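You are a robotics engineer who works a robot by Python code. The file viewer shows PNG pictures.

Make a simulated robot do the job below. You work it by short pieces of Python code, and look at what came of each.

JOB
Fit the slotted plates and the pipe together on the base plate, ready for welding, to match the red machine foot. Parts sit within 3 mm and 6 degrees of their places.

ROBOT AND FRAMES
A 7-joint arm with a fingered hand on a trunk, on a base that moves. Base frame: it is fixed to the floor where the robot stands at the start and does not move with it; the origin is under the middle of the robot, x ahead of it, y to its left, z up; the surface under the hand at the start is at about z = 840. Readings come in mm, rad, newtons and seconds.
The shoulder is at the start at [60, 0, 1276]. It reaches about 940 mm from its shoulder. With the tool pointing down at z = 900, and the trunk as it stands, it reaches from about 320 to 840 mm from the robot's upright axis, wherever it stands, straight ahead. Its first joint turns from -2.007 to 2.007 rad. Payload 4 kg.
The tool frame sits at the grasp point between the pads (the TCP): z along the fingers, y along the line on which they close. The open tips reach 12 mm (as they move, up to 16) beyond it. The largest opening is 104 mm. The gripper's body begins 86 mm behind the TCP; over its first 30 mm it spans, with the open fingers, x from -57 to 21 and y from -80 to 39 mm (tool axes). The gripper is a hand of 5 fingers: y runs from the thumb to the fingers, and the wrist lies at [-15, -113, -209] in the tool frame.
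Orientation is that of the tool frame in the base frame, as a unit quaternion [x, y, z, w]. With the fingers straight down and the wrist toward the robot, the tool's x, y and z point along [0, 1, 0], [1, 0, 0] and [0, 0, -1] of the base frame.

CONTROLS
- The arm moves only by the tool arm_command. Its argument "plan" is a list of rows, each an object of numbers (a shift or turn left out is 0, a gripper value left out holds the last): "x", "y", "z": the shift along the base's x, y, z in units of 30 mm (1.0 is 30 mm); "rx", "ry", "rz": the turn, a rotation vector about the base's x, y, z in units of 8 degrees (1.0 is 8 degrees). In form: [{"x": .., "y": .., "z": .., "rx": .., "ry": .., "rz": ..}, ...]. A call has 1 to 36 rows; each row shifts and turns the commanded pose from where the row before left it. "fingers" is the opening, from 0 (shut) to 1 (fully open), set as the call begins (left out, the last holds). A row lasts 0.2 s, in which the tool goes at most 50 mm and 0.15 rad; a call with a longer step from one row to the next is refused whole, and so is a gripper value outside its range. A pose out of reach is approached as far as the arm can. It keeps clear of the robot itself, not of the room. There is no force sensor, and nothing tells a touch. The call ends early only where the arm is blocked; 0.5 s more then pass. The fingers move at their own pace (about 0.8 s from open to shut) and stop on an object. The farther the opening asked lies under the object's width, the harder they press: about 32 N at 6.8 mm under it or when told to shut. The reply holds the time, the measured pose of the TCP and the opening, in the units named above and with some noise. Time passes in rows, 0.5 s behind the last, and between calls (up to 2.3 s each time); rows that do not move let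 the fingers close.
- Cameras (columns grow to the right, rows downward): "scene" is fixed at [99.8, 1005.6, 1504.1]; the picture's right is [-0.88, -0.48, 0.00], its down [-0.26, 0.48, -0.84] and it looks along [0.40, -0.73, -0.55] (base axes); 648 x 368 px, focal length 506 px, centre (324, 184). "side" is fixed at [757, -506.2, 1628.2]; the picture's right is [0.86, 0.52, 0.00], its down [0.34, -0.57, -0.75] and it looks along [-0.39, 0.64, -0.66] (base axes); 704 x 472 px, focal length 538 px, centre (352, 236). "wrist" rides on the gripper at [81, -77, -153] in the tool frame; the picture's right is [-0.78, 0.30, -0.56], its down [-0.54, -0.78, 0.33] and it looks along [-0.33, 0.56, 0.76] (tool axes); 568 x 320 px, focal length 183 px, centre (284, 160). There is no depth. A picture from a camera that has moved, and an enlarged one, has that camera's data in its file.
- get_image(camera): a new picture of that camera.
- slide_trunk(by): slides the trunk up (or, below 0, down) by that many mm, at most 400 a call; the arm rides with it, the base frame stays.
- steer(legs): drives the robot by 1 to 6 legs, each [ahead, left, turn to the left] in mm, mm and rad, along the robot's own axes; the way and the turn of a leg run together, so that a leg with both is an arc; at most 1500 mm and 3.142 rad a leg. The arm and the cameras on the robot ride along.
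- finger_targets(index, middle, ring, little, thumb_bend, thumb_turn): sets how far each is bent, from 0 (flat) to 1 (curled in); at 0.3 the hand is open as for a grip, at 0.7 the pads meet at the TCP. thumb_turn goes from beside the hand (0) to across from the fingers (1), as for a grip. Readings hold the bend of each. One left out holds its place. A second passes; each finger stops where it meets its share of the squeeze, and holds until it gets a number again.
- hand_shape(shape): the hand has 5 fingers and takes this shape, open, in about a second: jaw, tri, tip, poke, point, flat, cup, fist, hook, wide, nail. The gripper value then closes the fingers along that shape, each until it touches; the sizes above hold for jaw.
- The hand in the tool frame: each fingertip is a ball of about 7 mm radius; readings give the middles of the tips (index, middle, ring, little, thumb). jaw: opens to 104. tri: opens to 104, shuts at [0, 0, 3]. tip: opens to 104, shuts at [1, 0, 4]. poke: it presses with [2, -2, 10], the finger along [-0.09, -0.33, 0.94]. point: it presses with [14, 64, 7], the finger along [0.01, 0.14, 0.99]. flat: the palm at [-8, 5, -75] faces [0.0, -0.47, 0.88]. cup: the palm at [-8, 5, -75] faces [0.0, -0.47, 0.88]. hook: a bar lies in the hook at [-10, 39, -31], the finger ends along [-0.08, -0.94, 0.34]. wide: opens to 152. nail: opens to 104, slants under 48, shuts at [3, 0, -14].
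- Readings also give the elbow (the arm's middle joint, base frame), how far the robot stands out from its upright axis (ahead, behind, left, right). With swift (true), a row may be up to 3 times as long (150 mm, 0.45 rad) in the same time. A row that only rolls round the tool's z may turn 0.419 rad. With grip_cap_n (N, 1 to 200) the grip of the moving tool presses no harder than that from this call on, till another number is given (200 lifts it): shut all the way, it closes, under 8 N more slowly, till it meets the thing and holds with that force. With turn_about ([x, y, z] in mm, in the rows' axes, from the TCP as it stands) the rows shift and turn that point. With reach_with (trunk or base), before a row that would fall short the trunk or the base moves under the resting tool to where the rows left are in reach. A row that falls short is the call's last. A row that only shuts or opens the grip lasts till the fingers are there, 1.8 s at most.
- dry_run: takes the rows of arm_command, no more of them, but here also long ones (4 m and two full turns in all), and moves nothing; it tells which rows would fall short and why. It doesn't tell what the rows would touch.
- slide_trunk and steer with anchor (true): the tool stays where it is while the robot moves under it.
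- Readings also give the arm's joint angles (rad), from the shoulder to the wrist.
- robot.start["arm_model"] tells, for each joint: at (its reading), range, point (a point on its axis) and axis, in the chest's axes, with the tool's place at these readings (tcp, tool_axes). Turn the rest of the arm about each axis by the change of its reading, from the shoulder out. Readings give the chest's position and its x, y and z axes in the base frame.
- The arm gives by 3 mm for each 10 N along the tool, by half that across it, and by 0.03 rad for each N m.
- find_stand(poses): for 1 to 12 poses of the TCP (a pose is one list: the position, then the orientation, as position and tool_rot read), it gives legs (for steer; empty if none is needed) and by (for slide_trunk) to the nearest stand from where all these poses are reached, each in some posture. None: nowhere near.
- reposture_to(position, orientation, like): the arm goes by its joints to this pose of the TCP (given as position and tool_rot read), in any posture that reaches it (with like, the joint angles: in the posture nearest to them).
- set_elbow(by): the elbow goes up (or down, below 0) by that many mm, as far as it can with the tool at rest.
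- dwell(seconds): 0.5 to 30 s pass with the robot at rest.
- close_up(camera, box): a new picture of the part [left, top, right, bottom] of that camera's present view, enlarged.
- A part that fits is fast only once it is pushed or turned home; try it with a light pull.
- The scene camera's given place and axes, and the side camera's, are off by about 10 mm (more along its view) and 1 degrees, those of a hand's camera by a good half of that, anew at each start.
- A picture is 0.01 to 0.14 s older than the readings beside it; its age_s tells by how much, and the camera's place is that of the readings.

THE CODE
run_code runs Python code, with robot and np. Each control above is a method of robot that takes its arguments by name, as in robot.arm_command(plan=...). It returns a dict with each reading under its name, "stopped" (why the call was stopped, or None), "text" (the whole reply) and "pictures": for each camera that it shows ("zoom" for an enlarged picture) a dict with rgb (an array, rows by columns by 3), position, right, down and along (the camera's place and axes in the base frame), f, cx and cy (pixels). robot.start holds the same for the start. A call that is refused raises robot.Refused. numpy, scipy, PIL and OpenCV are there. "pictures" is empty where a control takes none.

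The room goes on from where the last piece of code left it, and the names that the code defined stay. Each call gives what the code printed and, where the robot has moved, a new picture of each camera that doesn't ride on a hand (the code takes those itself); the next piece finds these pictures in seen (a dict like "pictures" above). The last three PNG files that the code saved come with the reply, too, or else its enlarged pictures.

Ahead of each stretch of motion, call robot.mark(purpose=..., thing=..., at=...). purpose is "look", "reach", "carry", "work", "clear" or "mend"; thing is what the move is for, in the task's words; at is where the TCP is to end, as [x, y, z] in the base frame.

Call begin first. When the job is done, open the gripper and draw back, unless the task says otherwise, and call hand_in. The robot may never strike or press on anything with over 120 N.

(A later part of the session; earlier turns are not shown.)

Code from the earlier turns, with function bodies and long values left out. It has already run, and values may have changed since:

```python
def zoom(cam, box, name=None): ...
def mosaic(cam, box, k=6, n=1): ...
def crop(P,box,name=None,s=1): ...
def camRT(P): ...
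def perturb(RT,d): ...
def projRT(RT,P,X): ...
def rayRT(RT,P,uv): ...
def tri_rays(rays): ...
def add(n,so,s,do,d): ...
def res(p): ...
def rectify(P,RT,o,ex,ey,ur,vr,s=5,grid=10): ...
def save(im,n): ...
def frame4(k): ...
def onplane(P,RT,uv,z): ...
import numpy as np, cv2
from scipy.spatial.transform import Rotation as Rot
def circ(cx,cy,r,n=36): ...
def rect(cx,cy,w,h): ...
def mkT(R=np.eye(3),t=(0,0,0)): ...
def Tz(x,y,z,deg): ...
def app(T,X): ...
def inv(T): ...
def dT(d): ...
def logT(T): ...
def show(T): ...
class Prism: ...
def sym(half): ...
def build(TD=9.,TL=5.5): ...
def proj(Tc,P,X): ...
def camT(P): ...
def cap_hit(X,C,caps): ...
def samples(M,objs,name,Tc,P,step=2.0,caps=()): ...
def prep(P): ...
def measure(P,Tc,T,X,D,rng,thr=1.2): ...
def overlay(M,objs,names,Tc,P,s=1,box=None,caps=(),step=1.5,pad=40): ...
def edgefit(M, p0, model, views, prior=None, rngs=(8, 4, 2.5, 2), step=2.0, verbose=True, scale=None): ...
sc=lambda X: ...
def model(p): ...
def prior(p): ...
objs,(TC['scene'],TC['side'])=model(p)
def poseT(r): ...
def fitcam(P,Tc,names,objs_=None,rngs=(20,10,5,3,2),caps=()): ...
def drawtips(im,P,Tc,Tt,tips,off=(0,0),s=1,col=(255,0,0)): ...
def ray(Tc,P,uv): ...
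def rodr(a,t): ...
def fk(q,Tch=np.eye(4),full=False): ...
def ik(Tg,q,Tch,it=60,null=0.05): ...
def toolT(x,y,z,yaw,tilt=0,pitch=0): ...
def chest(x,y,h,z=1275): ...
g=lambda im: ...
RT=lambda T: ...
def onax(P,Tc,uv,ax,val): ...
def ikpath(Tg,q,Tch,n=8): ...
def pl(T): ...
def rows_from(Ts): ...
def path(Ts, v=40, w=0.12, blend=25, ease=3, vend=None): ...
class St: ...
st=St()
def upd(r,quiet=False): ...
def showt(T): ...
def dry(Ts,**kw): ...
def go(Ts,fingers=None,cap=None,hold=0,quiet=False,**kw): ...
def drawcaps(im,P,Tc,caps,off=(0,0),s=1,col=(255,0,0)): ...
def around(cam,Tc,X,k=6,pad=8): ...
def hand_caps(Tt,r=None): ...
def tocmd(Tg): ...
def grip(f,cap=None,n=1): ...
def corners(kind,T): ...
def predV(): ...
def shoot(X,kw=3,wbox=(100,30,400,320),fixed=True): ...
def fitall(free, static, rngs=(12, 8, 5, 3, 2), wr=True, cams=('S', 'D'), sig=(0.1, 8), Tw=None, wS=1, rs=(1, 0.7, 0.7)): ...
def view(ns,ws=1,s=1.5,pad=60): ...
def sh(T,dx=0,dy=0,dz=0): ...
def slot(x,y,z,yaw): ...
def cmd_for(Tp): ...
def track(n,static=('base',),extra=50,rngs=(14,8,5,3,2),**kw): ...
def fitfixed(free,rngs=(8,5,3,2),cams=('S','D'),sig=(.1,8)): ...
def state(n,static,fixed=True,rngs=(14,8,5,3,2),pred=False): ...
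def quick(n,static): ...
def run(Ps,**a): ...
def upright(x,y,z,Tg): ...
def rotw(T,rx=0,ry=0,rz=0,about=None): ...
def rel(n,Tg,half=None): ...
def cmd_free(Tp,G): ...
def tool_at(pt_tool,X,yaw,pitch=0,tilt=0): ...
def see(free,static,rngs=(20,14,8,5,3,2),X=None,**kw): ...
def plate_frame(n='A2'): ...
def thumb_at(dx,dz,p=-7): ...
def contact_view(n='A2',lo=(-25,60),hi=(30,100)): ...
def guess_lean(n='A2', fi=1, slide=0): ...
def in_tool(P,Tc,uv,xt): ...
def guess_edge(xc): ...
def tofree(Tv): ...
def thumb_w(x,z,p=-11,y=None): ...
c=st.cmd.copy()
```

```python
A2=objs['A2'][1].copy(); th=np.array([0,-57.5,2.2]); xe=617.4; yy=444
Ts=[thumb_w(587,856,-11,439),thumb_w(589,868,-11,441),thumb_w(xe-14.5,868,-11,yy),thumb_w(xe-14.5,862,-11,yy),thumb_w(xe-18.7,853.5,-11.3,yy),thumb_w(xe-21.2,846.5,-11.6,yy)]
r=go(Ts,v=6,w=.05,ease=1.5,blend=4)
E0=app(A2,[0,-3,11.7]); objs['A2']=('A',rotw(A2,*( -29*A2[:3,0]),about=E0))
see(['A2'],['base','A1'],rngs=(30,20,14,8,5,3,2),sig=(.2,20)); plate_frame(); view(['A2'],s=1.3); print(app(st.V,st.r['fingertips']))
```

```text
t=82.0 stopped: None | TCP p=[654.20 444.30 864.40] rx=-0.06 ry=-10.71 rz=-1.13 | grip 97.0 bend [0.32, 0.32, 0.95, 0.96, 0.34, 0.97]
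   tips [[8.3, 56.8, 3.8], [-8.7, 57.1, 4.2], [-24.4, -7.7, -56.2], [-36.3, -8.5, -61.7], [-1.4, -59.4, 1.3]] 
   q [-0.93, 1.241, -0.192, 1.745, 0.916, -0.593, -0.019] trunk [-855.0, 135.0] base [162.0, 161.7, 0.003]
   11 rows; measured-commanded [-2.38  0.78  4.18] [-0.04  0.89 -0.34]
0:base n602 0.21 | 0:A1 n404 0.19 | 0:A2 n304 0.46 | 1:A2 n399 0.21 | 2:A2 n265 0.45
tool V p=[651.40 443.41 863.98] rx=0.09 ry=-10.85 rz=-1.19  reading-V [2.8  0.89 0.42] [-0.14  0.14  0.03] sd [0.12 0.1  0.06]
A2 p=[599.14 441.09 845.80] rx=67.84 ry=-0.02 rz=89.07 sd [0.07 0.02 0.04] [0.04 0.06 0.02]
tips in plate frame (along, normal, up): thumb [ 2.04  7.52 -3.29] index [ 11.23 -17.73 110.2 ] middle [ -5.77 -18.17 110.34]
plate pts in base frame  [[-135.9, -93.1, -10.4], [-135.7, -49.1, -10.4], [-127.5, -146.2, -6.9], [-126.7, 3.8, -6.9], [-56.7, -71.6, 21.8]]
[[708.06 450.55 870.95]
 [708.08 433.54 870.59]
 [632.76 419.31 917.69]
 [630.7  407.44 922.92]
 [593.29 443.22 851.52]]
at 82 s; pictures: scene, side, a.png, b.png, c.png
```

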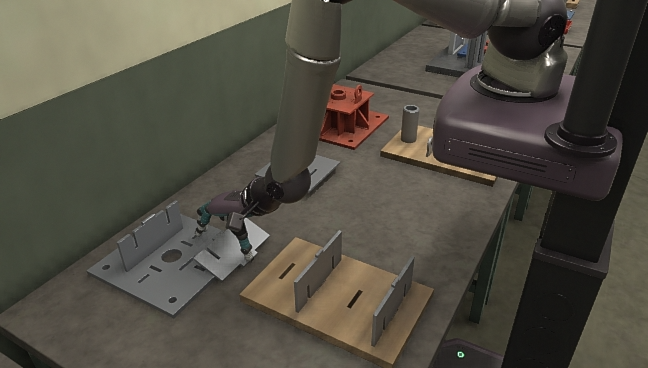

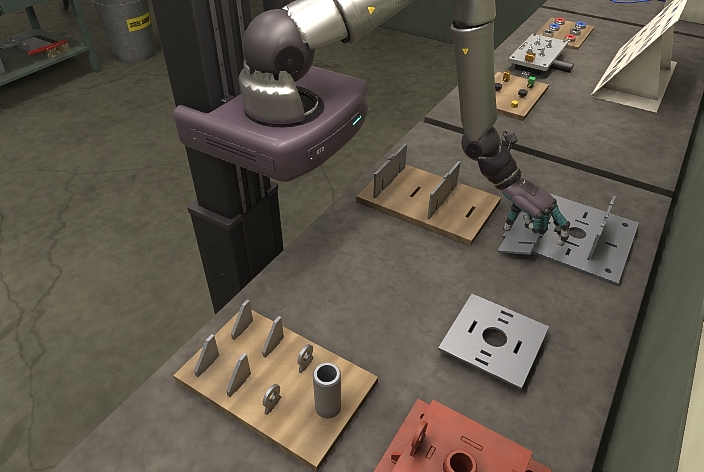

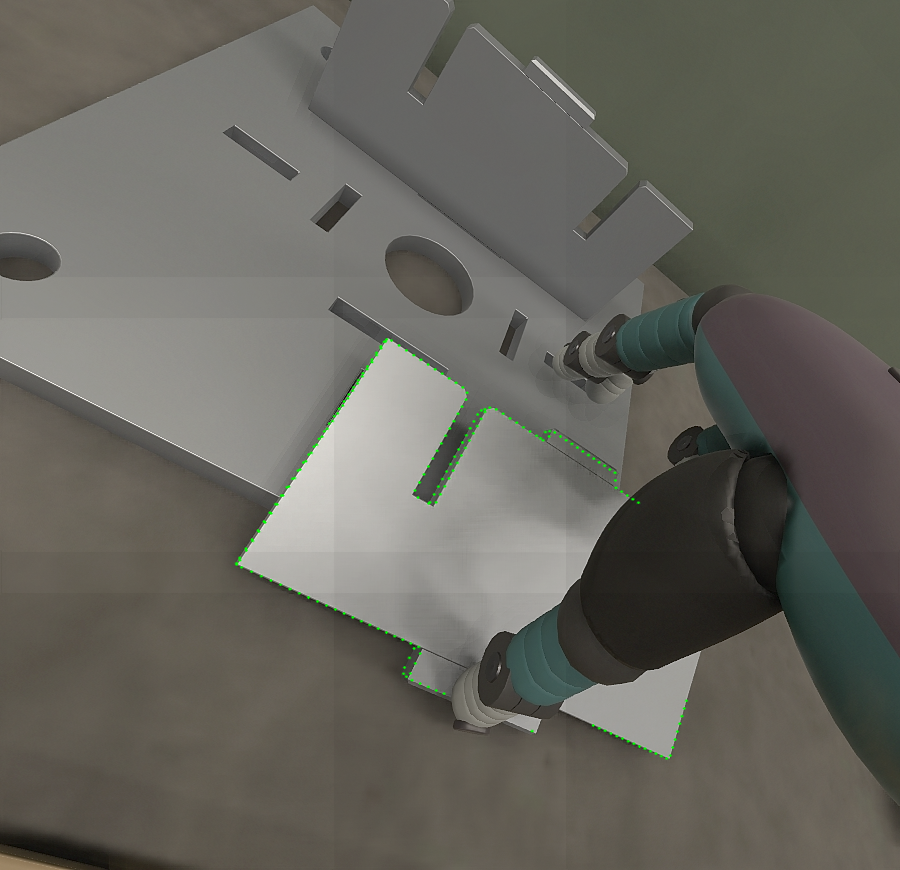

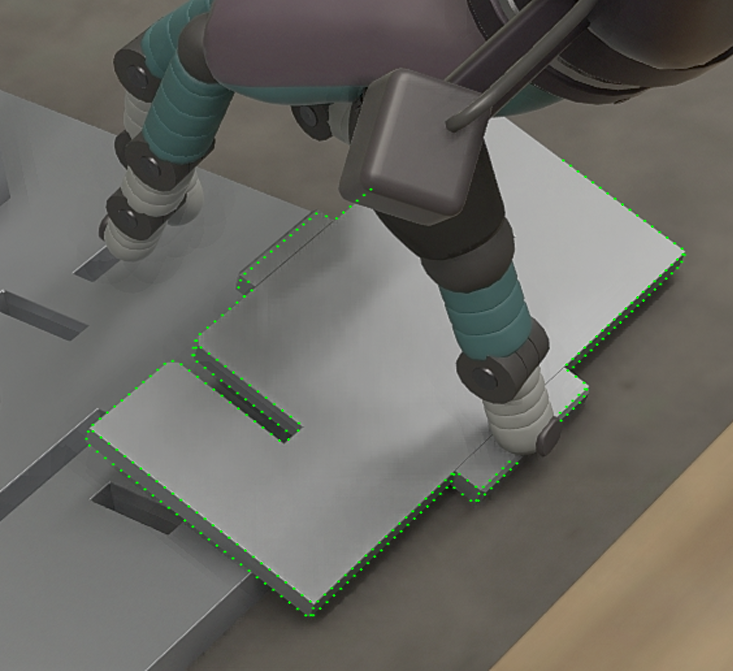

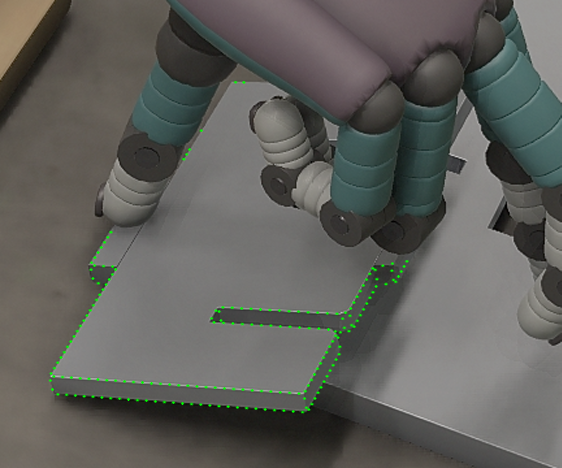

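```python
r=upd(robot.finger_targets(middle=0.58,index=0.40))
see(['A2'],['base','A1'],rngs=(10,6,3,2)); plate_frame(); print(app(st.V,st.r['fingertips']))
save(contact_view(),'a.png')
```

```text
t=83.4 stopped: None | TCP p=[653.80 444.30 864.50] rx=0.11 ry=-10.71 rz=-1.15 | grip 102.5 bend [0.3, 0.56, 0.95, 0.96, 0.3, 0.98]
   tips [[5.8, 57.8, 3.1], [-10.5, 25.3, 3.0], [-24.4, -7.7, -56.2], [-36.3, -8.5, -61.7], [-1.3, -60.2, 2.7]] 
   q [-0.93, 1.239, -0.192, 1.745, 0.916, -0.592, -0.019] trunk [-855.0, 135.0] base [162.0, 161.7, 0.003]
0:base n589 0.22 | 0:A1 n409 0.19 | 0:A2 n320 0.46 | 1:A2 n394 0.22 | 2:A2 n252 0.47
tool V p=[650.88 443.47 863.98] rx=0.09 ry=-10.72 rz=-1.17  reading-V [2.92 0.83 0.52] [0.02 0.01 0.02] sd [0.12 0.1  0.06]
A2 p=[599.15 441.07 845.79] rx=67.87 ry=-0.01 rz=89.06 sd [0.07 0.03 0.05] [0.04 0.07 0.03]
tips in plate frame (along, normal, up): thumb [ 2.18  6.65 -4.81] index [  8.82 -17.09 110.8 ] middle [ -7.35 -10.56  78.9 ]
plate pts in base frame  [[-135.9, -93.1, -10.4], [-135.7, -49.1, -10.4], [-127.5, -146.2, -6.9], [-126.7, 3.8, -6.9], [-56.7, -71.6, 21.7]]
[[708.35 448.1  871.7 ]
 [676.08 432.46 865.72]
 [632.38 419.35 917.73]
 [630.33 407.48 922.97]
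 [592.22 443.36 850.13]]
at 83 s; pictures: scene, side, a.png
```

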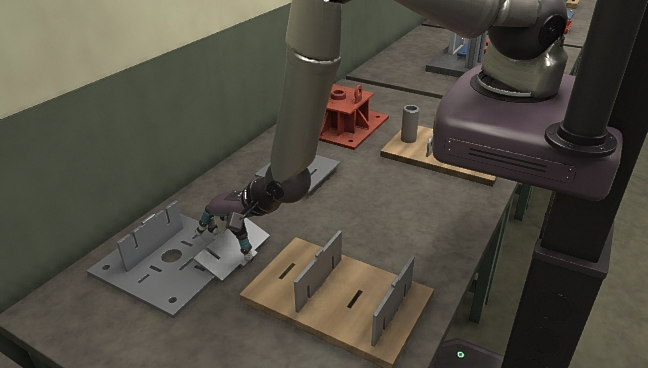

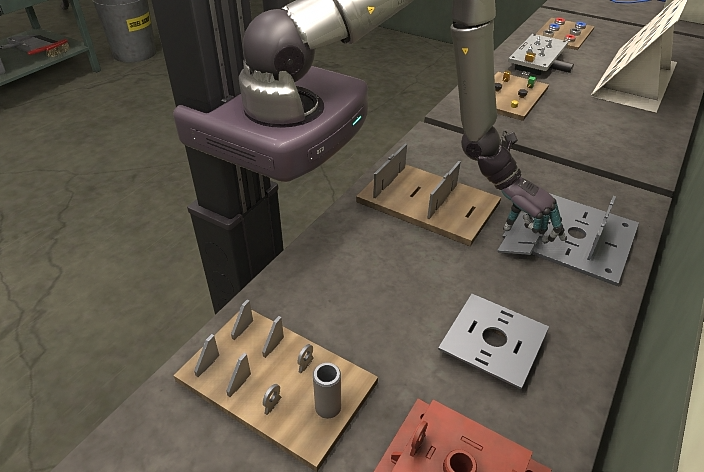

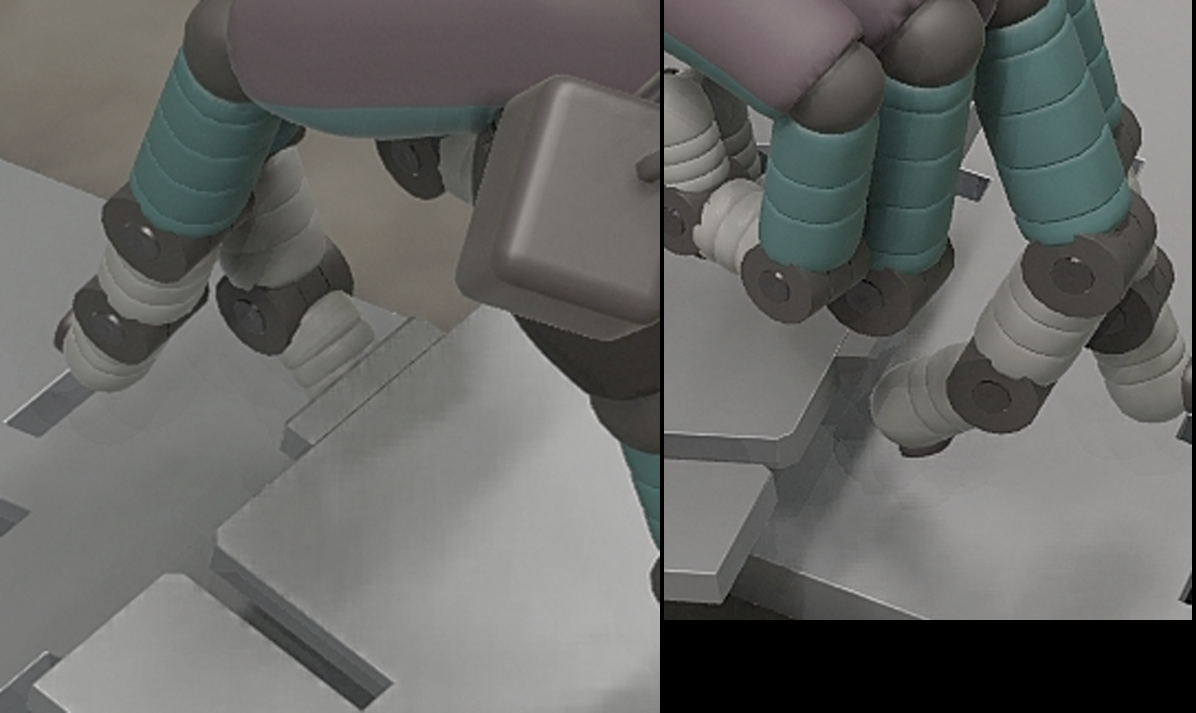

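```python
d=st.cmd[:3,3]-st.V[:3,3]; Xt=app(st.V,st.r['fingertips'][4])
r=go([rotw(sh(st.cmd,0,0,.7),ry=3.5,about=Xt+d)],v=3,w=.04,ease=1)
r=upd(robot.finger_targets(middle=0.62))
see(['A2'],['base','A1'],rngs=(10,6,3,2)); plate_frame(); print(app(st.V,st.r['fingertips']))
save(contact_view(),'a.png')
```

```text
t=84.5 stopped: None | TCP p=[655.00 443.40 861.00] rx=0.14 ry=-7.22 rz=-0.90 | grip 102.9 bend [0.3, 0.57, 0.95, 0.96, 0.3, 0.98]
   tips [[5.8, 57.8, 3.1], [-11.1, 25.1, 3.8], [-24.4, -7.7, -56.2], [-36.3, -8.5, -61.7], [0.6, -60.3, 0.6]] 
   q [-0.911, 1.229, -0.201, 1.728, 0.915, -0.504, -0.044] trunk [-855.0, 135.0] base [162.0, 161.7, 0.003]
   3 rows; measured-commanded [-2.36 -0.12  3.69] [ 0.2   0.88 -0.09]
t=85.4 stopped: None | TCP p=[655.00 443.40 860.90] rx=0.14 ry=-7.22 rz=-0.90 | grip 103.0 bend [0.3, 0.62, 0.95, 0.96, 0.3, 0.98]
   tips [[5.8, 57.8, 3.1], [-11.4, 17.0, 4.1], [-24.4, -7.7, -56.2], [-36.3, -8.5, -61.7], [0.6, -60.3, 0.6]] 
   q [-0.911, 1.229, -0.201, 1.728, 0.915, -0.504, -0.042] trunk [-855.0, 135.0] base [162.0, 161.7, 0.003]
0:base n544 0.27 | 0:A1 n380 0.21 | 0:A2 n293 0.48 | 1:A2 n404 0.23 | 2:A2 n250 0.47
tool V p=[652.08 443.06 860.43] rx=0.14 ry=-7.16 rz=-1.13  reading-V [2.92 0.34 0.47] [-0.   -0.05  0.22] sd [0.12 0.11 0.06]
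A2 p=[599.15 441.07 845.76] rx=67.77 ry=-0.01 rz=89.07 sd [0.07 0.03 0.05] [0.04 0.07 0.03]
tips in plate frame (along, normal, up): thumb [ 3.66  8.66 -3.87] index [  8.47 -24.45 109.54] middle [ -8.59 -14.83  69.82]
plate pts in base frame  [[-135.9, -93.1, -10.5], [-135.7, -49.1, -10.5], [-127.5, -146.2, -6.9], [-126.7, 3.8, -6.9], [-56.8, -71.6, 21.8]]
[[709.92 447.73 864.57]
 [669.24 431.33 858.45]
 [636.96 418.81 915.17]
 [635.25 406.93 920.5 ]
 [592.35 444.84 852.31]]
at 85 s; pictures: scene, side, a.png
```

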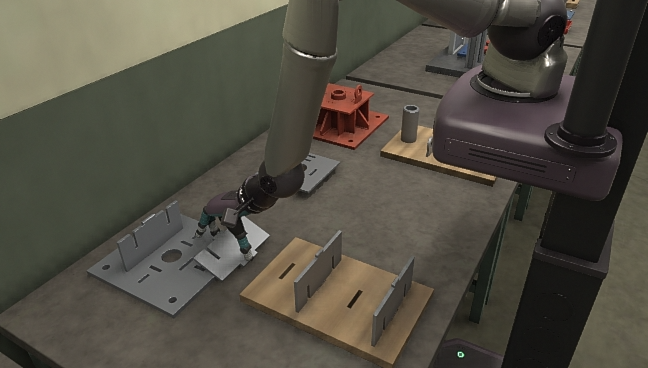

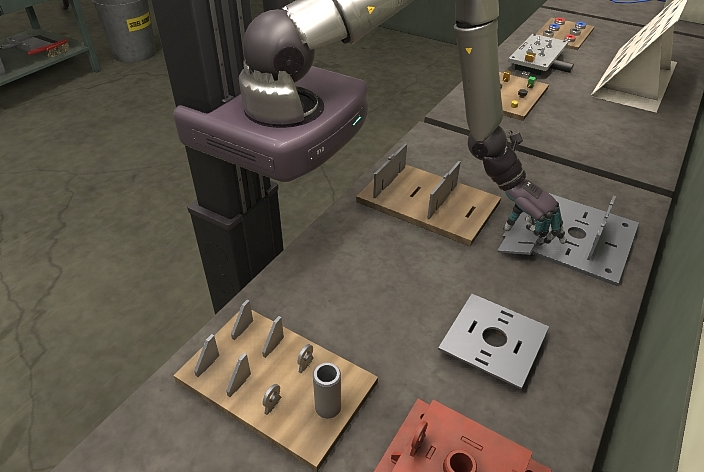

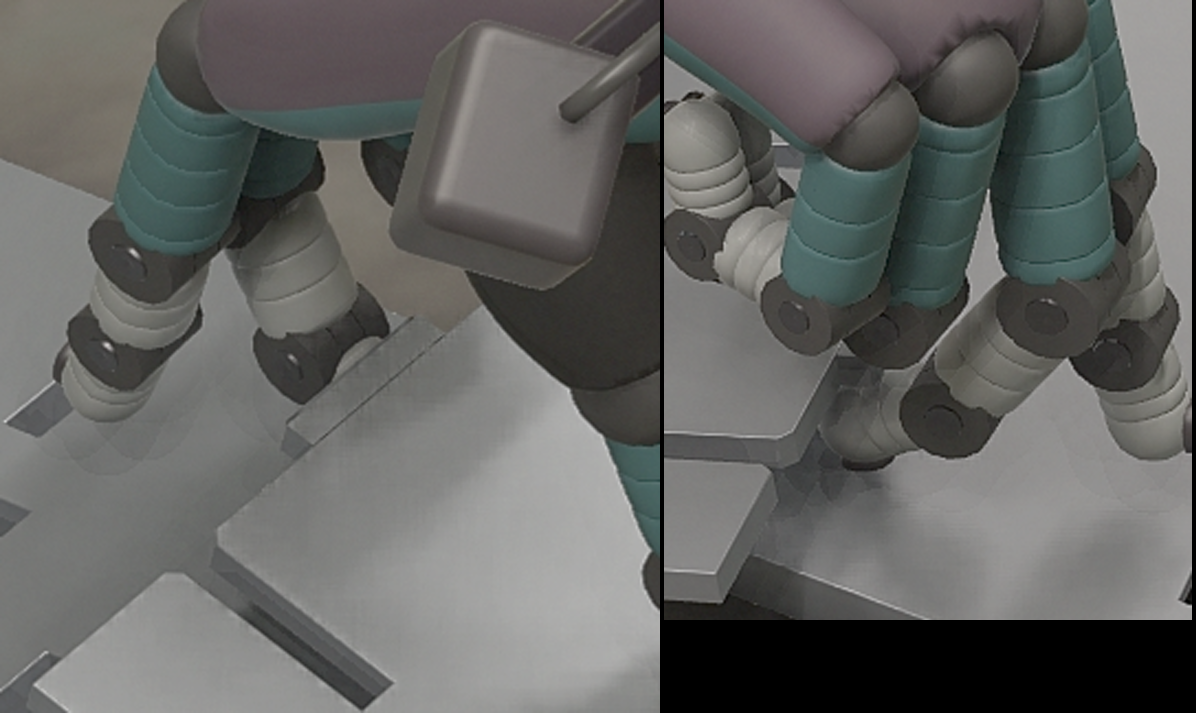

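```python
r=upd(robot.finger_targets(middle=0.665))
see(['A2'],['base','A1'],rngs=(10,6,3,2)); plate_frame(); print(app(st.V,st.r['fingertips']))
save(contact_view(),'a.png')
```

```text
t=86.3 stopped: None | TCP p=[655.10 443.30 860.80] rx=0.14 ry=-7.22 rz=-0.90 | grip 103.5 bend [0.3, 0.65, 0.95, 0.96, 0.3, 0.98]
   tips [[5.8, 57.8, 3.1], [-11.0, 13.3, 3.6], [-24.4, -7.7, -56.2], [-36.3, -8.5, -61.7], [0.6, -60.3, 0.6]] 
   q [-0.911, 1.229, -0.201, 1.728, 0.915, -0.504, -0.042] trunk [-855.0, 135.0] base [162.0, 161.7, 0.003]
0:base n551 0.26 | 0:A1 n378 0.19 | 0:A2 n283 0.45 | 1:A2 n402 0.23 | 2:A2 n248 0.46
tool V p=[652.19 443.04 860.41] rx=0.14 ry=-7.16 rz=-1.12  reading-V [2.91 0.26 0.39] [-0.   -0.06  0.22] sd [0.12 0.11 0.06]
A2 p=[599.13 441.07 845.77] rx=67.78 ry=-0.01 rz=89.06 sd [0.07 0.03 0.05] [0.04 0.07 0.03]
tips in plate frame (along, normal, up): thumb [ 3.63  8.6  -3.77] index [  8.46 -24.5  109.64] middle [ -8.2  -13.43  66.48]
plate pts in base frame  [[-135.9, -93.1, -10.5], [-135.7, -49.1, -10.5], [-127.5, -146.2, -6.9], [-126.7, 3.8, -6.9], [-56.8, -71.6, 21.8]]
[[710.02 447.71 864.55]
 [665.62 431.78 858.47]
 [637.08 418.79 915.15]
 [635.37 406.91 920.48]
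 [592.46 444.81 852.3 ]]
at 86 s; pictures: scene, side, a.png
```

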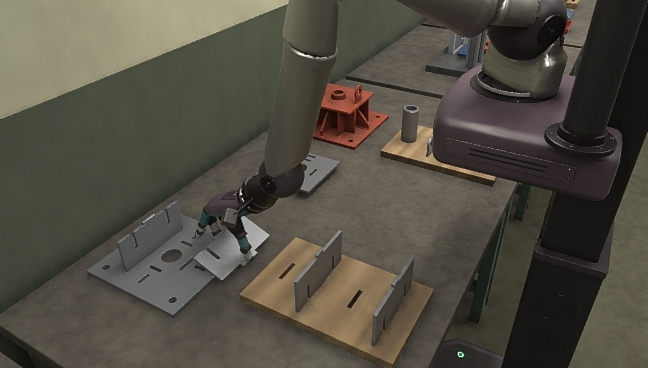

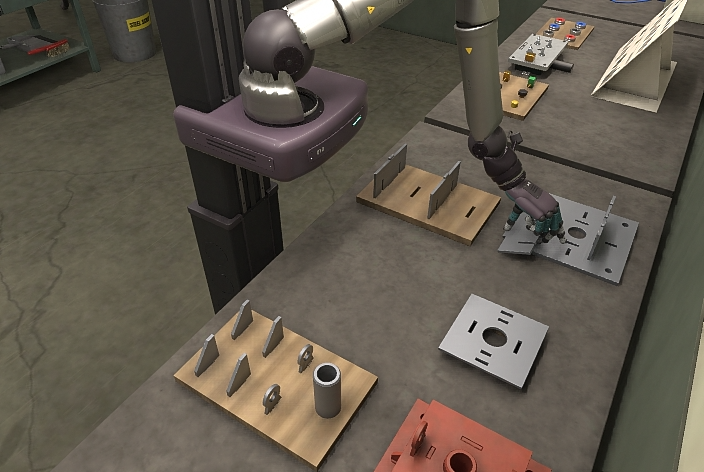

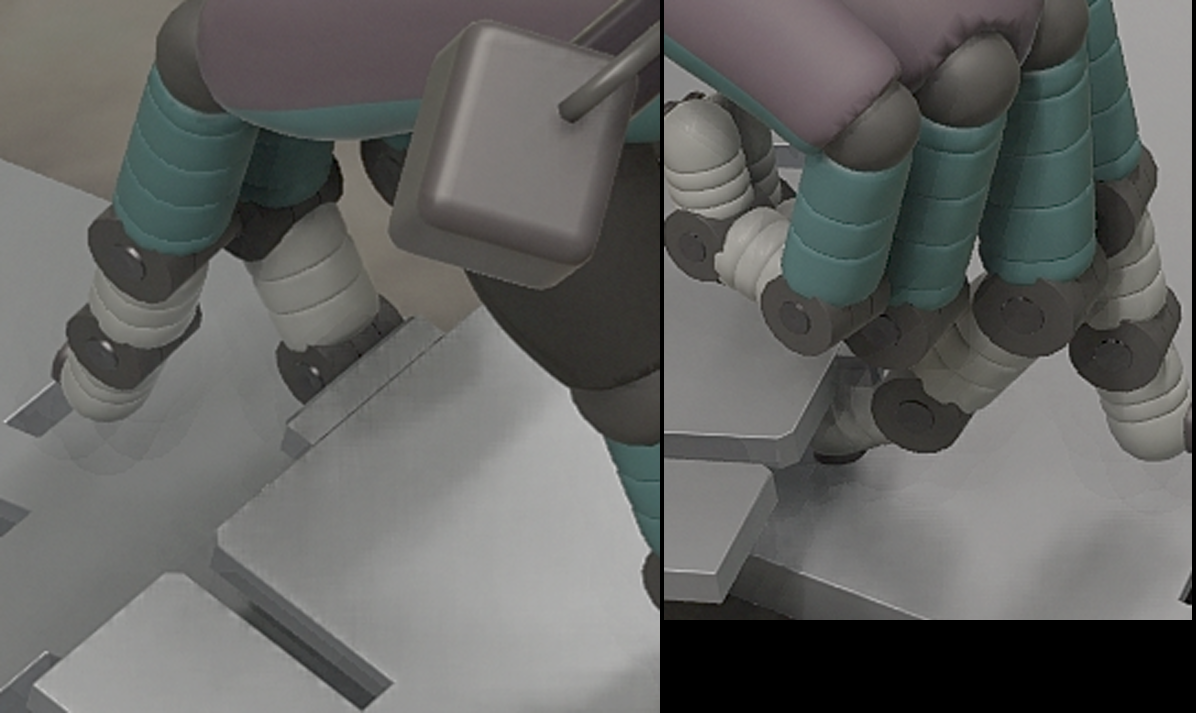

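```python
Pv=np.array([591.8,0,840.]); mt=np.array([-11,12.8,3.8]); ym=432.0
def arc(thd,rho,p,dy=0,gap=5.5):
    a=np.radians(thd); X=Pv+rho*np.array([np.cos(a),0,np.sin(a)])+gap*np.array([np.sin(a),0,-np.cos(a)]); X[1]=ym+dy
    return tofree(tool_at(mt,X,-0.9,p))
free_off=np.array([-4.5,-0.3,0.2])
Ts=[arc(22.5,74.5,-10),arc(27,73.6,-7),arc(34,72.6,-2,1),arc(42,71.4,2,2)]
for T in [st.cmd]+Ts: print(showt(T))
r=go(Ts,v=4,w=.035,ease=1.5,blend=3)
def guess_lean(n='A2',fi=1):
    T=objs[n][1]; P=app(T,[0,-3,-8.4]); X=app(predV(),st.r['fingertips'][fi]); v=X-P; L=np.hypot(v[0],v[2]); th=np.arctan2(v[2],v[0])+np.arcsin(5.5/L)
    th0=np.arctan2(T[2,2],T[0,2]); objs[n]=('A',rotw(T,*(-np.degrees(th-th0)*T[:3,0]),about=P)); print('guess',np.degrees(th))
guess_lean()
see(['A2'],['base','A1'],rngs=(30,20,14,8,5,3,2),sig=(.2,20)); plate_frame(); view(['A2'],s=1.3)
```

```text
p=[657.36 443.52 857.31] rx=-0.05 ry=-8.10 rz=-0.79
p=[654.14 443.51 864.75] rx=-0.00 ry=-10.00 rz=-0.90
p=[651.38 443.51 870.52] rx=-0.00 ry=-7.00 rz=-0.90
p=[646.81 444.50 879.19] rx=0.00 ry=-2.00 rz=-0.90
p=[640.56 445.50 887.73] rx=0.00 ry=2.00 rz=-0.90
t=88.9 stopped: None | TCP p=[638.40 446.00 889.10] rx=0.22 ry=2.03 rz=-1.13 | grip 98.6 bend [0.3, 0.67, 0.95, 0.96, 0.33, 0.97]
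   tips [[5.8, 57.8, 3.1], [-13.0, 12.1, 3.5], [-24.4, -7.7, -56.2], [-36.3, -8.5, -61.7], [0.5, -54.8, 2.8]] 
   q [-0.935, 1.114, -0.265, 1.763, 1.045, -0.257, -0.192] trunk [-855.0, 135.0] base [162.0, 161.7, 0.003]
   10 rows; measured-commanded [-2.16  0.5   1.37] [ 0.22  0.02 -0.24]
guess 43.66586570021314
0:base n670 0.22 | 0:A1 n385 0.18 | 0:A2 n337 0.39 | 1:A2 n362 0.21 | 2:A2 n317 0.48
tool V p=[635.96 445.63 887.63] rx=0.17 ry=1.91 rz=-1.16  reading-V [2.44 0.37 1.47] [0.06 0.11 0.03] sd [0.12 0.12 0.07]
A2 p=[588.60 442.98 847.29] rx=51.46 ry=0.03 rz=87.54 sd [0.06 0.03 0.03] [0.04 0.04 0.03]
tips in plate frame (along, normal, up): thumb [ 3.92 35.56 18.54] index [ 11.76 -37.61 103.93] middle [-8.06 -8.59 69.19]
plate pts in base frame  [[-145.0, -91.2, -10.8], [-143.6, -47.2, -10.8], [-139.3, -144.4, -4.9], [-134.5, 5.5, -5.0], [-77.5, -71.3, 42.4]]
at 89 s; pictures: scene, side, a.png, b.png, c.png
```

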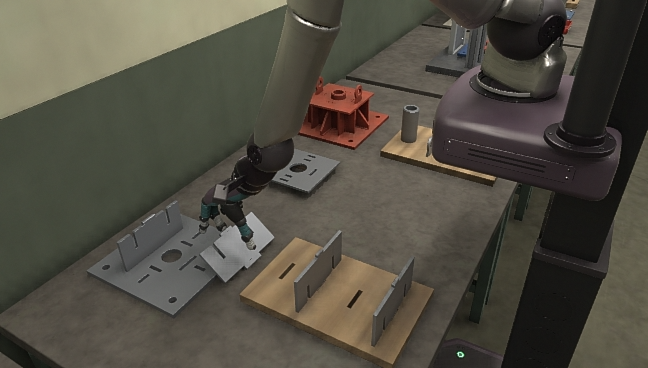

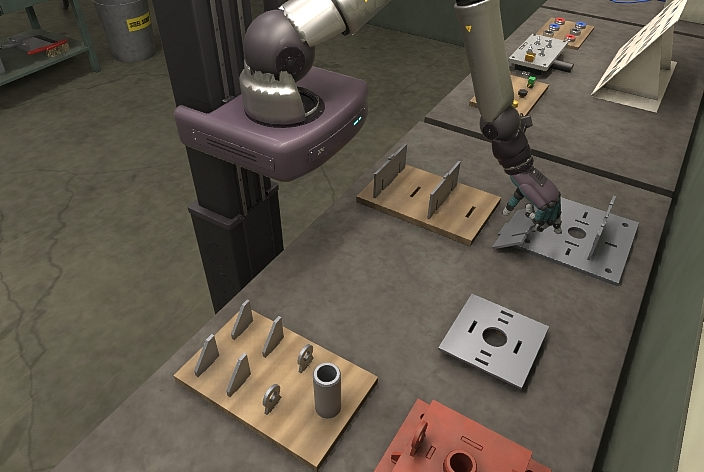

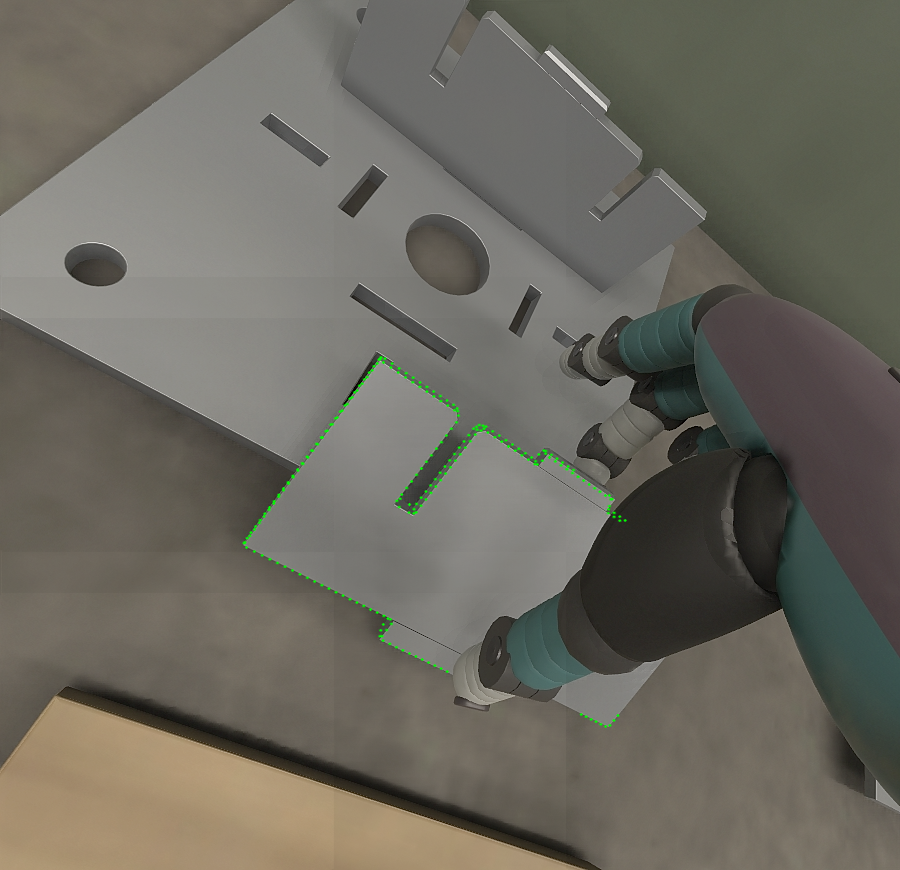

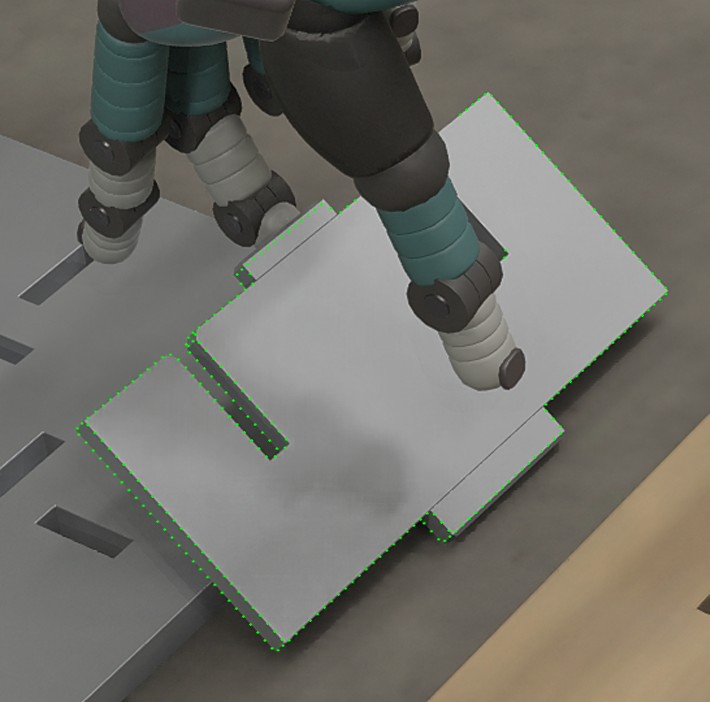

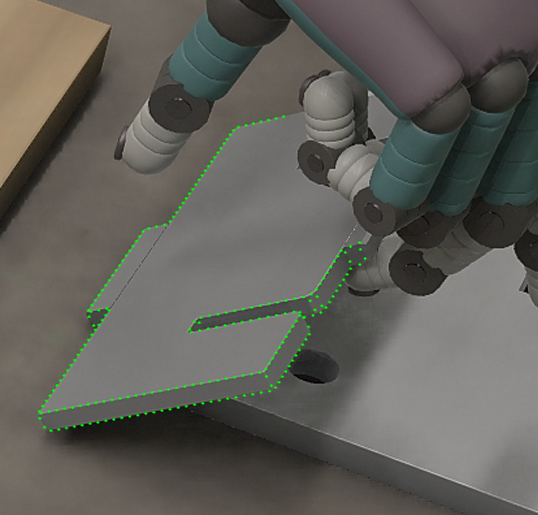

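```python
c=st.cmd.copy(); Told=objs['A2'][1].copy()
r=go([sh(c,-36,9,1),sh(c,-43,10,5)],v=7,ease=2,blend=3)
objs['A2']=('A',rotw(sh(Told,-37.5,9.5),rz=1)); guess_lean()
see(['A2'],['base','A1','R'],rngs=(30,20,14,8,5,3,2),sig=(.2,20)); plate_frame(); view(['A2','R'],s=1.3)
```

```text
t=91.6 stopped: None | TCP p=[595.60 457.40 892.90] rx=0.15 ry=1.95 rz=-0.97 | grip 98.6 bend [0.3, 0.63, 0.95, 0.96, 0.33, 0.97]
   tips [[5.8, 57.8, 3.1], [-8.8, 15.3, 5.5], [-24.4, -7.7, -56.2], [-36.3, -8.5, -61.7], [0.5, -54.8, 2.8]] 
   q [-1.014, 1.077, -0.239, 1.85, 1.089, -0.314, -0.162] trunk [-855.0, 135.0] base [162.0, 161.7, 0.003]
   9 rows; measured-commanded [-1.96  1.9   0.17] [ 0.14 -0.06 -0.08]
guess 41.29646301227854
0:base n743 0.20 | 0:A1 n377 0.26 | 0:R n208 0.31 | 0:A2 n315 0.44 | 1:A2 n367 0.34 | 2:A2 n324 0.35
tool V p=[592.79 455.53 892.25] rx=0.13 ry=1.94 rz=-1.19  reading-V [2.81 1.87 0.65] [0.02 0.   0.22] sd [0.11 0.09 0.06]
A2 p=[551.14 450.52 847.71] rx=46.62 ry=0.07 rz=88.78 sd [0.05 0.03 0.04] [0.04 0.04 0.03]
tips in plate frame (along, normal, up): thumb [ 6.32 40.85 20.26] index [ 11.68 -39.41  99.23] middle [ -2.93 -10.92  67.61]
plate pts in base frame  [[-181.3, -84.2, -10.8], [-180.9, -40.2, -10.8], [-175.1, -137.3, -4.3], [-173.5, 12.7, -4.5], [-119.0, -62.8, 47.8]]
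at 92 s; pictures: scene, side, a.png, b.png, c.png
```

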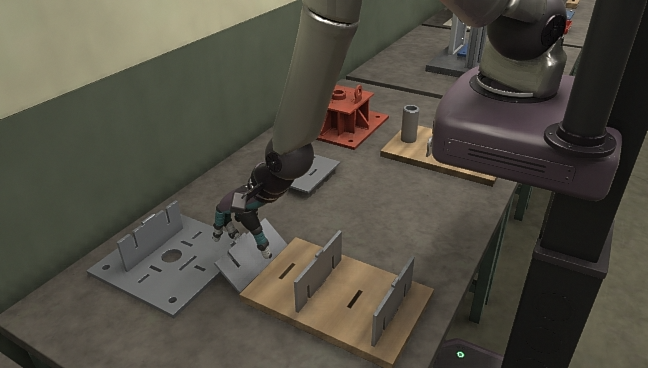

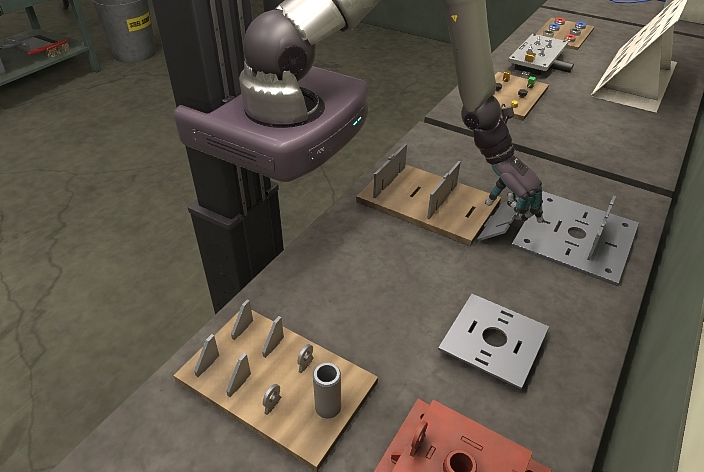

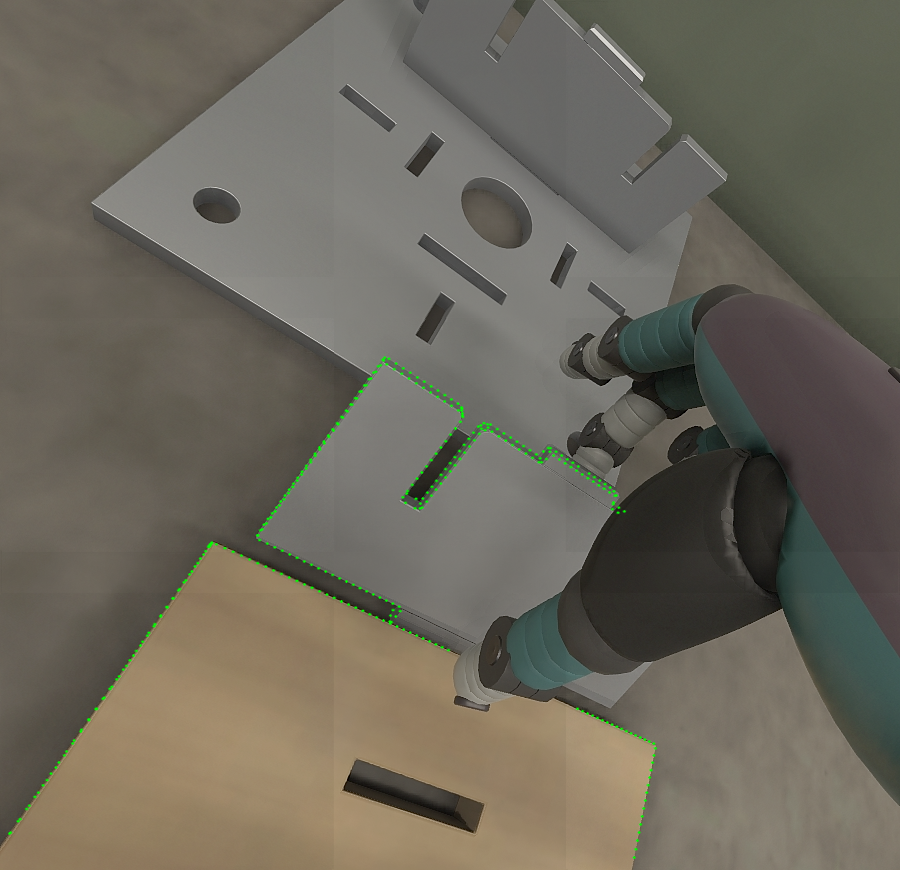

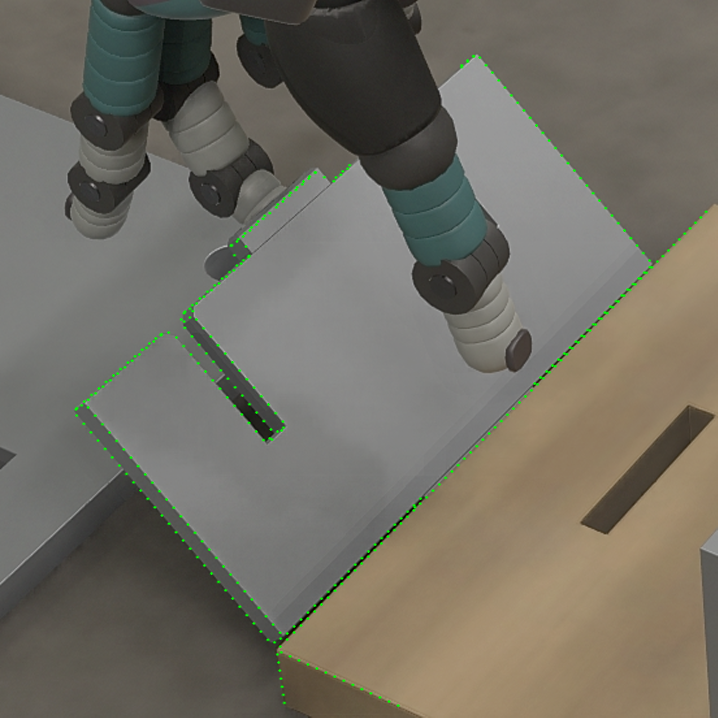

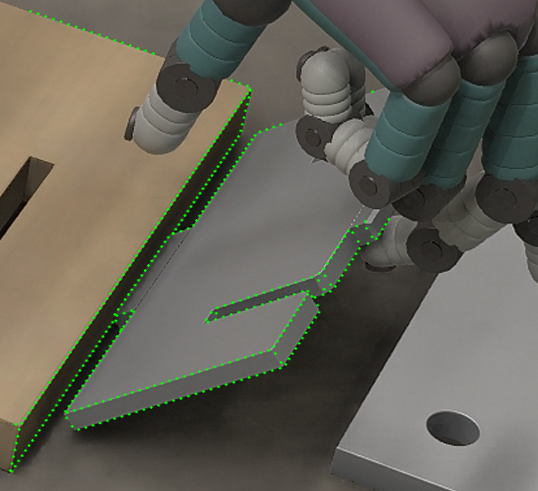

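```python
prof=np.array([(-9.4,1.5),(-9.4,-1.5),(-7.9,3),(-7.9,-3),(0,3)])
def plate_at(thd,y=450.5):
    a=np.radians(thd); ex=np.array([.0155,1,0]); ex/=np.linalg.norm(ex); h=np.cross(ex,[0,0,1.]); ez=h*np.cos(a)+[0,0,np.sin(a)]; ey=np.cross(ez,ex)
    q=prof[:,:1]*ez+prof[:,1:]*ey
    return mkT(np.c_[ex,ey,ez],[542.8-q[:,0].min(),y,839.9-q[:,2].min()])
print(show(plate_at(43.4)))
mt=np.array([-11.5,12.5,3.8])
def arc2(thd,s,p,x): return tofree(tool_at(mt,app(plate_at(thd),[x,-8.7,s]),-0.9,p))
Ts=[arc2(48,65.5,3,-6),arc2(56,63.5,4,-6.5),arc2(64,61,5,-7.5),arc2(72,57,6,-9.5),arc2(80,52,7,-11.5)]
for T in [st.cmd]+Ts: print(showt(T))
r=go(Ts,v=6,w=.035,ease=2,blend=5)
objs['A2']=('A',plate_at(80))
see(['A2'],['base','A1','R'],rngs=(24,14,8,5,3,2),sig=(.2,20)); plate_frame(); view(['A2','R'],s=1.3)
```

```text
p=[550.66 450.50 847.51] rx=46.60 ry=0.00 rz=89.11
p=[597.56 455.50 892.73] rx=0.00 ry=2.00 rz=-0.90
p=[592.91 455.71 894.99] rx=-0.00 ry=3.00 rz=-0.90
p=[584.80 455.33 900.77] rx=0.00 ry=4.00 rz=-0.90
p=[575.96 454.45 904.69] rx=0.00 ry=5.00 rz=-0.90
p=[566.48 452.59 905.71] rx=0.00 ry=6.00 rz=-0.90
p=[557.28 450.71 904.21] rx=0.00 ry=7.00 rz=-0.90
t=94.5 stopped: None | TCP p=[555.60 451.90 906.60] rx=0.02 ry=6.89 rz=-0.97 | grip 98.8 bend [0.29, 0.66, 0.95, 0.96, 0.33, 0.97]
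   tips [[5.2, 59.5, 3.2], [-12.0, 12.9, 4.2], [-24.4, -7.7, -56.2], [-36.3, -8.5, -61.7], [0.5, -54.8, 2.8]] 
   q [-1.056, 1.005, -0.246, 1.937, 1.155, -0.239, -0.206] trunk [-855.0, 135.0] base [162.0, 161.7, 0.003]
   9 rows; measured-commanded [-1.68  1.19  2.39] [ 0.02 -0.11 -0.08]
0:base n893 0.21 | 0:A1 n250 0.19 | 0:R n194 0.17 | 0:A2 n277 0.28 | 1:A2 n263 0.26 | 2:A2 n272 0.34
tool V p=[552.66 450.55 905.03] rx=0.09 ry=6.82 rz=-1.01  reading-V [2.94 1.35 1.57] [-0.06  0.07  0.05] sd [0.12 0.09 0.08]
A2 p=[546.88 450.70 849.17] rx=6.94 ry=-0.04 rz=89.03 sd [0.05 0.05 0.03] [0.07 0.05 0.05]
tips in plate frame (along, normal, up): thumb [ 0.53 55.8  53.24] index [  5.13 -58.5   53.09] middle [-12.03 -11.89  51.97]
plate pts in base frame  [[-178.9, -84.1, -10.4], [-178.6, -40.1, -10.4], [-178.1, -137.1, -1.1], [-177.2, 12.9, -1.0], [-168.4, -62.2, 74.4]]
at 95 s; pictures: scene, side, a.png, b.png, c.png
```

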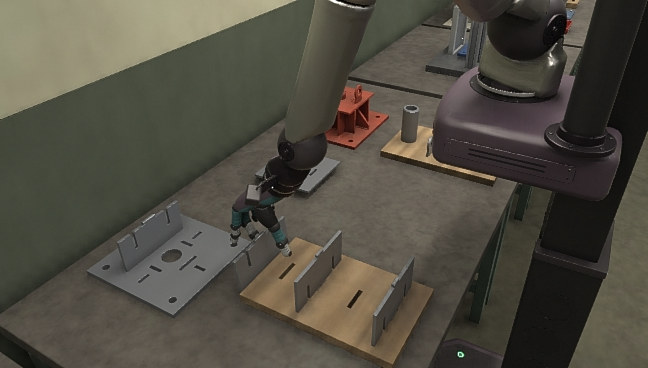

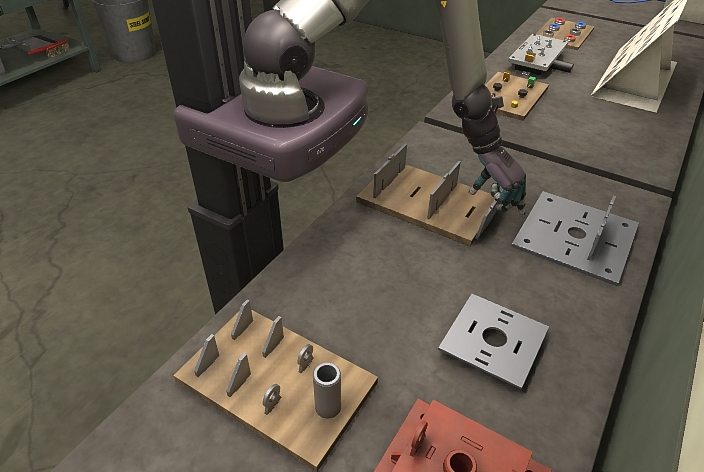

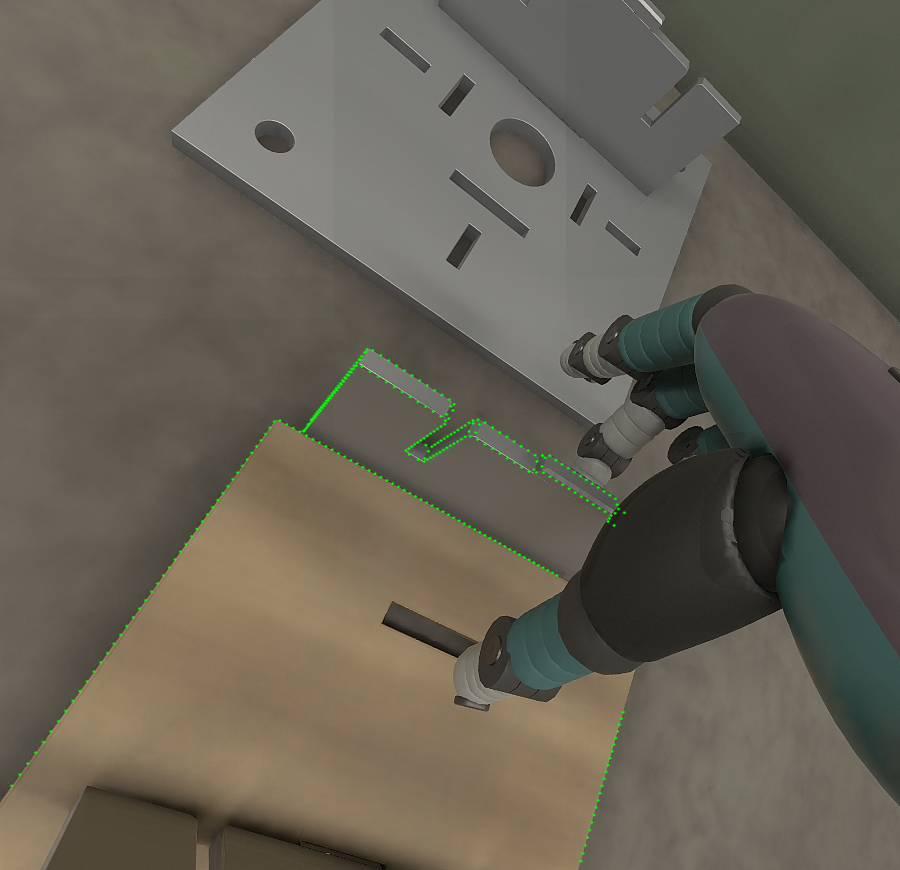

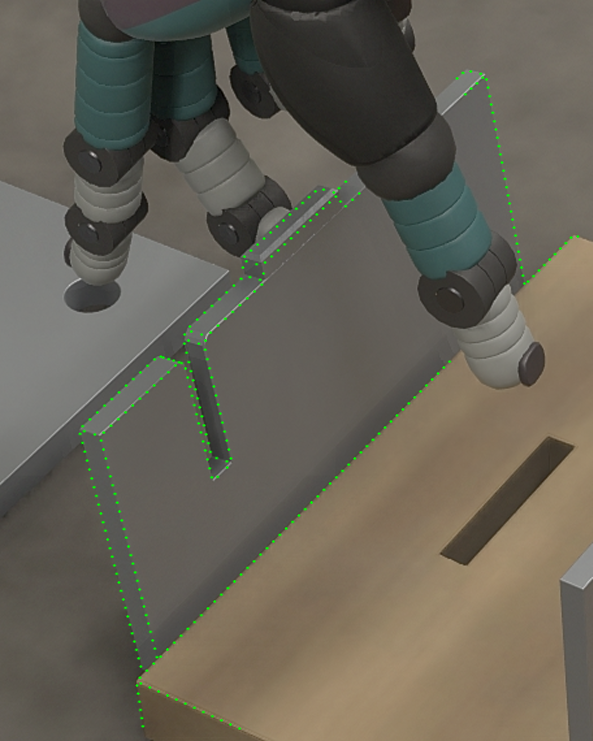

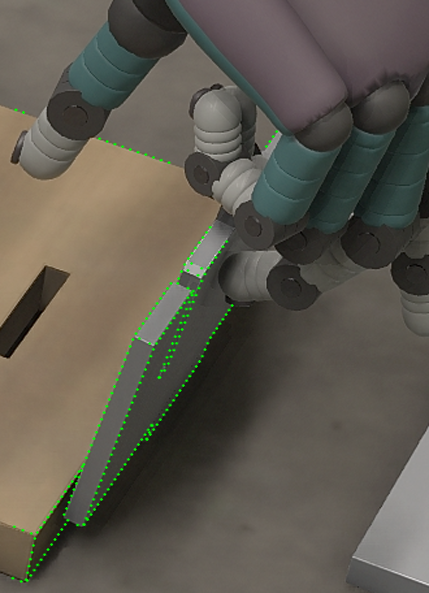

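```python
r=upd(robot.finger_targets(thumb_bend=0.61,index=0.63))
r=grip(0.01,cap=16)
state('A2',['base','A1','R'],rngs=(20,14,8,5,3,2)); plate_frame(); view(['A2'],s=1.5)
```

```text
t=96.2 stopped: None | TCP p=[555.70 451.90 906.70] rx=0.02 ry=6.89 rz=-0.97 | grip 33.5 bend [0.51, 0.67, 0.95, 0.96, 0.6, 0.98]
   tips [[6.6, 28.1, 7.8], [-11.2, 11.2, 3.0], [-24.4, -7.7, -56.2], [-36.3, -8.5, -61.7], [5.4, -21.2, 3.1]] 
   q [-1.056, 1.005, -0.246, 1.937, 1.155, -0.239, -0.206] trunk [-855.0, 135.0] base [162.0, 161.7, 0.003]
t=97.9 stopped: None | TCP p=[555.80 451.60 906.10] rx=0.10 ry=6.81 rz=-1.13 | grip 2.1 bend [0.69, 0.71, 1.0, 1.0, 0.67, 1.0]
   tips [[11.7, 4.3, 3.6], [-9.2, 5.3, 1.6], [-24.6, -7.4, -61.8], [-36.5, -8.5, -67.2], [1.4, -11.7, 2.3]] 
   q [-1.059, 1.005, -0.248, 1.937, 1.161, -0.241, -0.206] trunk [-855.0, 135.0] base [162.0, 161.7, 0.003]
0:base n863 0.23 | 0:A1 n247 0.16 | 0:R n191 0.12 | 0:A2 n172 0.68 | 1:A2 n184 0.51 | 2:A2 n162 0.42
tool V p=[552.95 449.84 904.98] rx=0.11 ry=6.75 rz=-1.23  reading-V [2.85 1.76 1.12] [-0.02  0.06  0.1 ] sd [0.15 0.12 0.08]
A2 p=[547.26 451.54 849.70] rx=4.62 ry=-2.60 rz=89.44 sd [0.07 0.07 0.04] [0.08 0.05 0.08]
in hand p=[1.47 0.81 55.57] rx=177.86 ry=2.39 rz=-0.97  change [-4.87 -0.35 -0.42] [-0.49 -4.96 -1.3 ]
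tips in plate frame (along, normal, up): thumb [ 2.37 10.51 53.65] index [12.33 -5.58 51.33] middle [-8.48 -6.33 54.17]
plate pts in base frame  [[-178.0, -82.8, -10.8], [-178.0, -38.9, -8.8], [-177.2, -136.2, -3.8], [-177.3, 13.7, 3.0], [-171.1, -64.7, 75.2]]
at 98 s; pictures: scene, side, a.png, b.png, c.png
```

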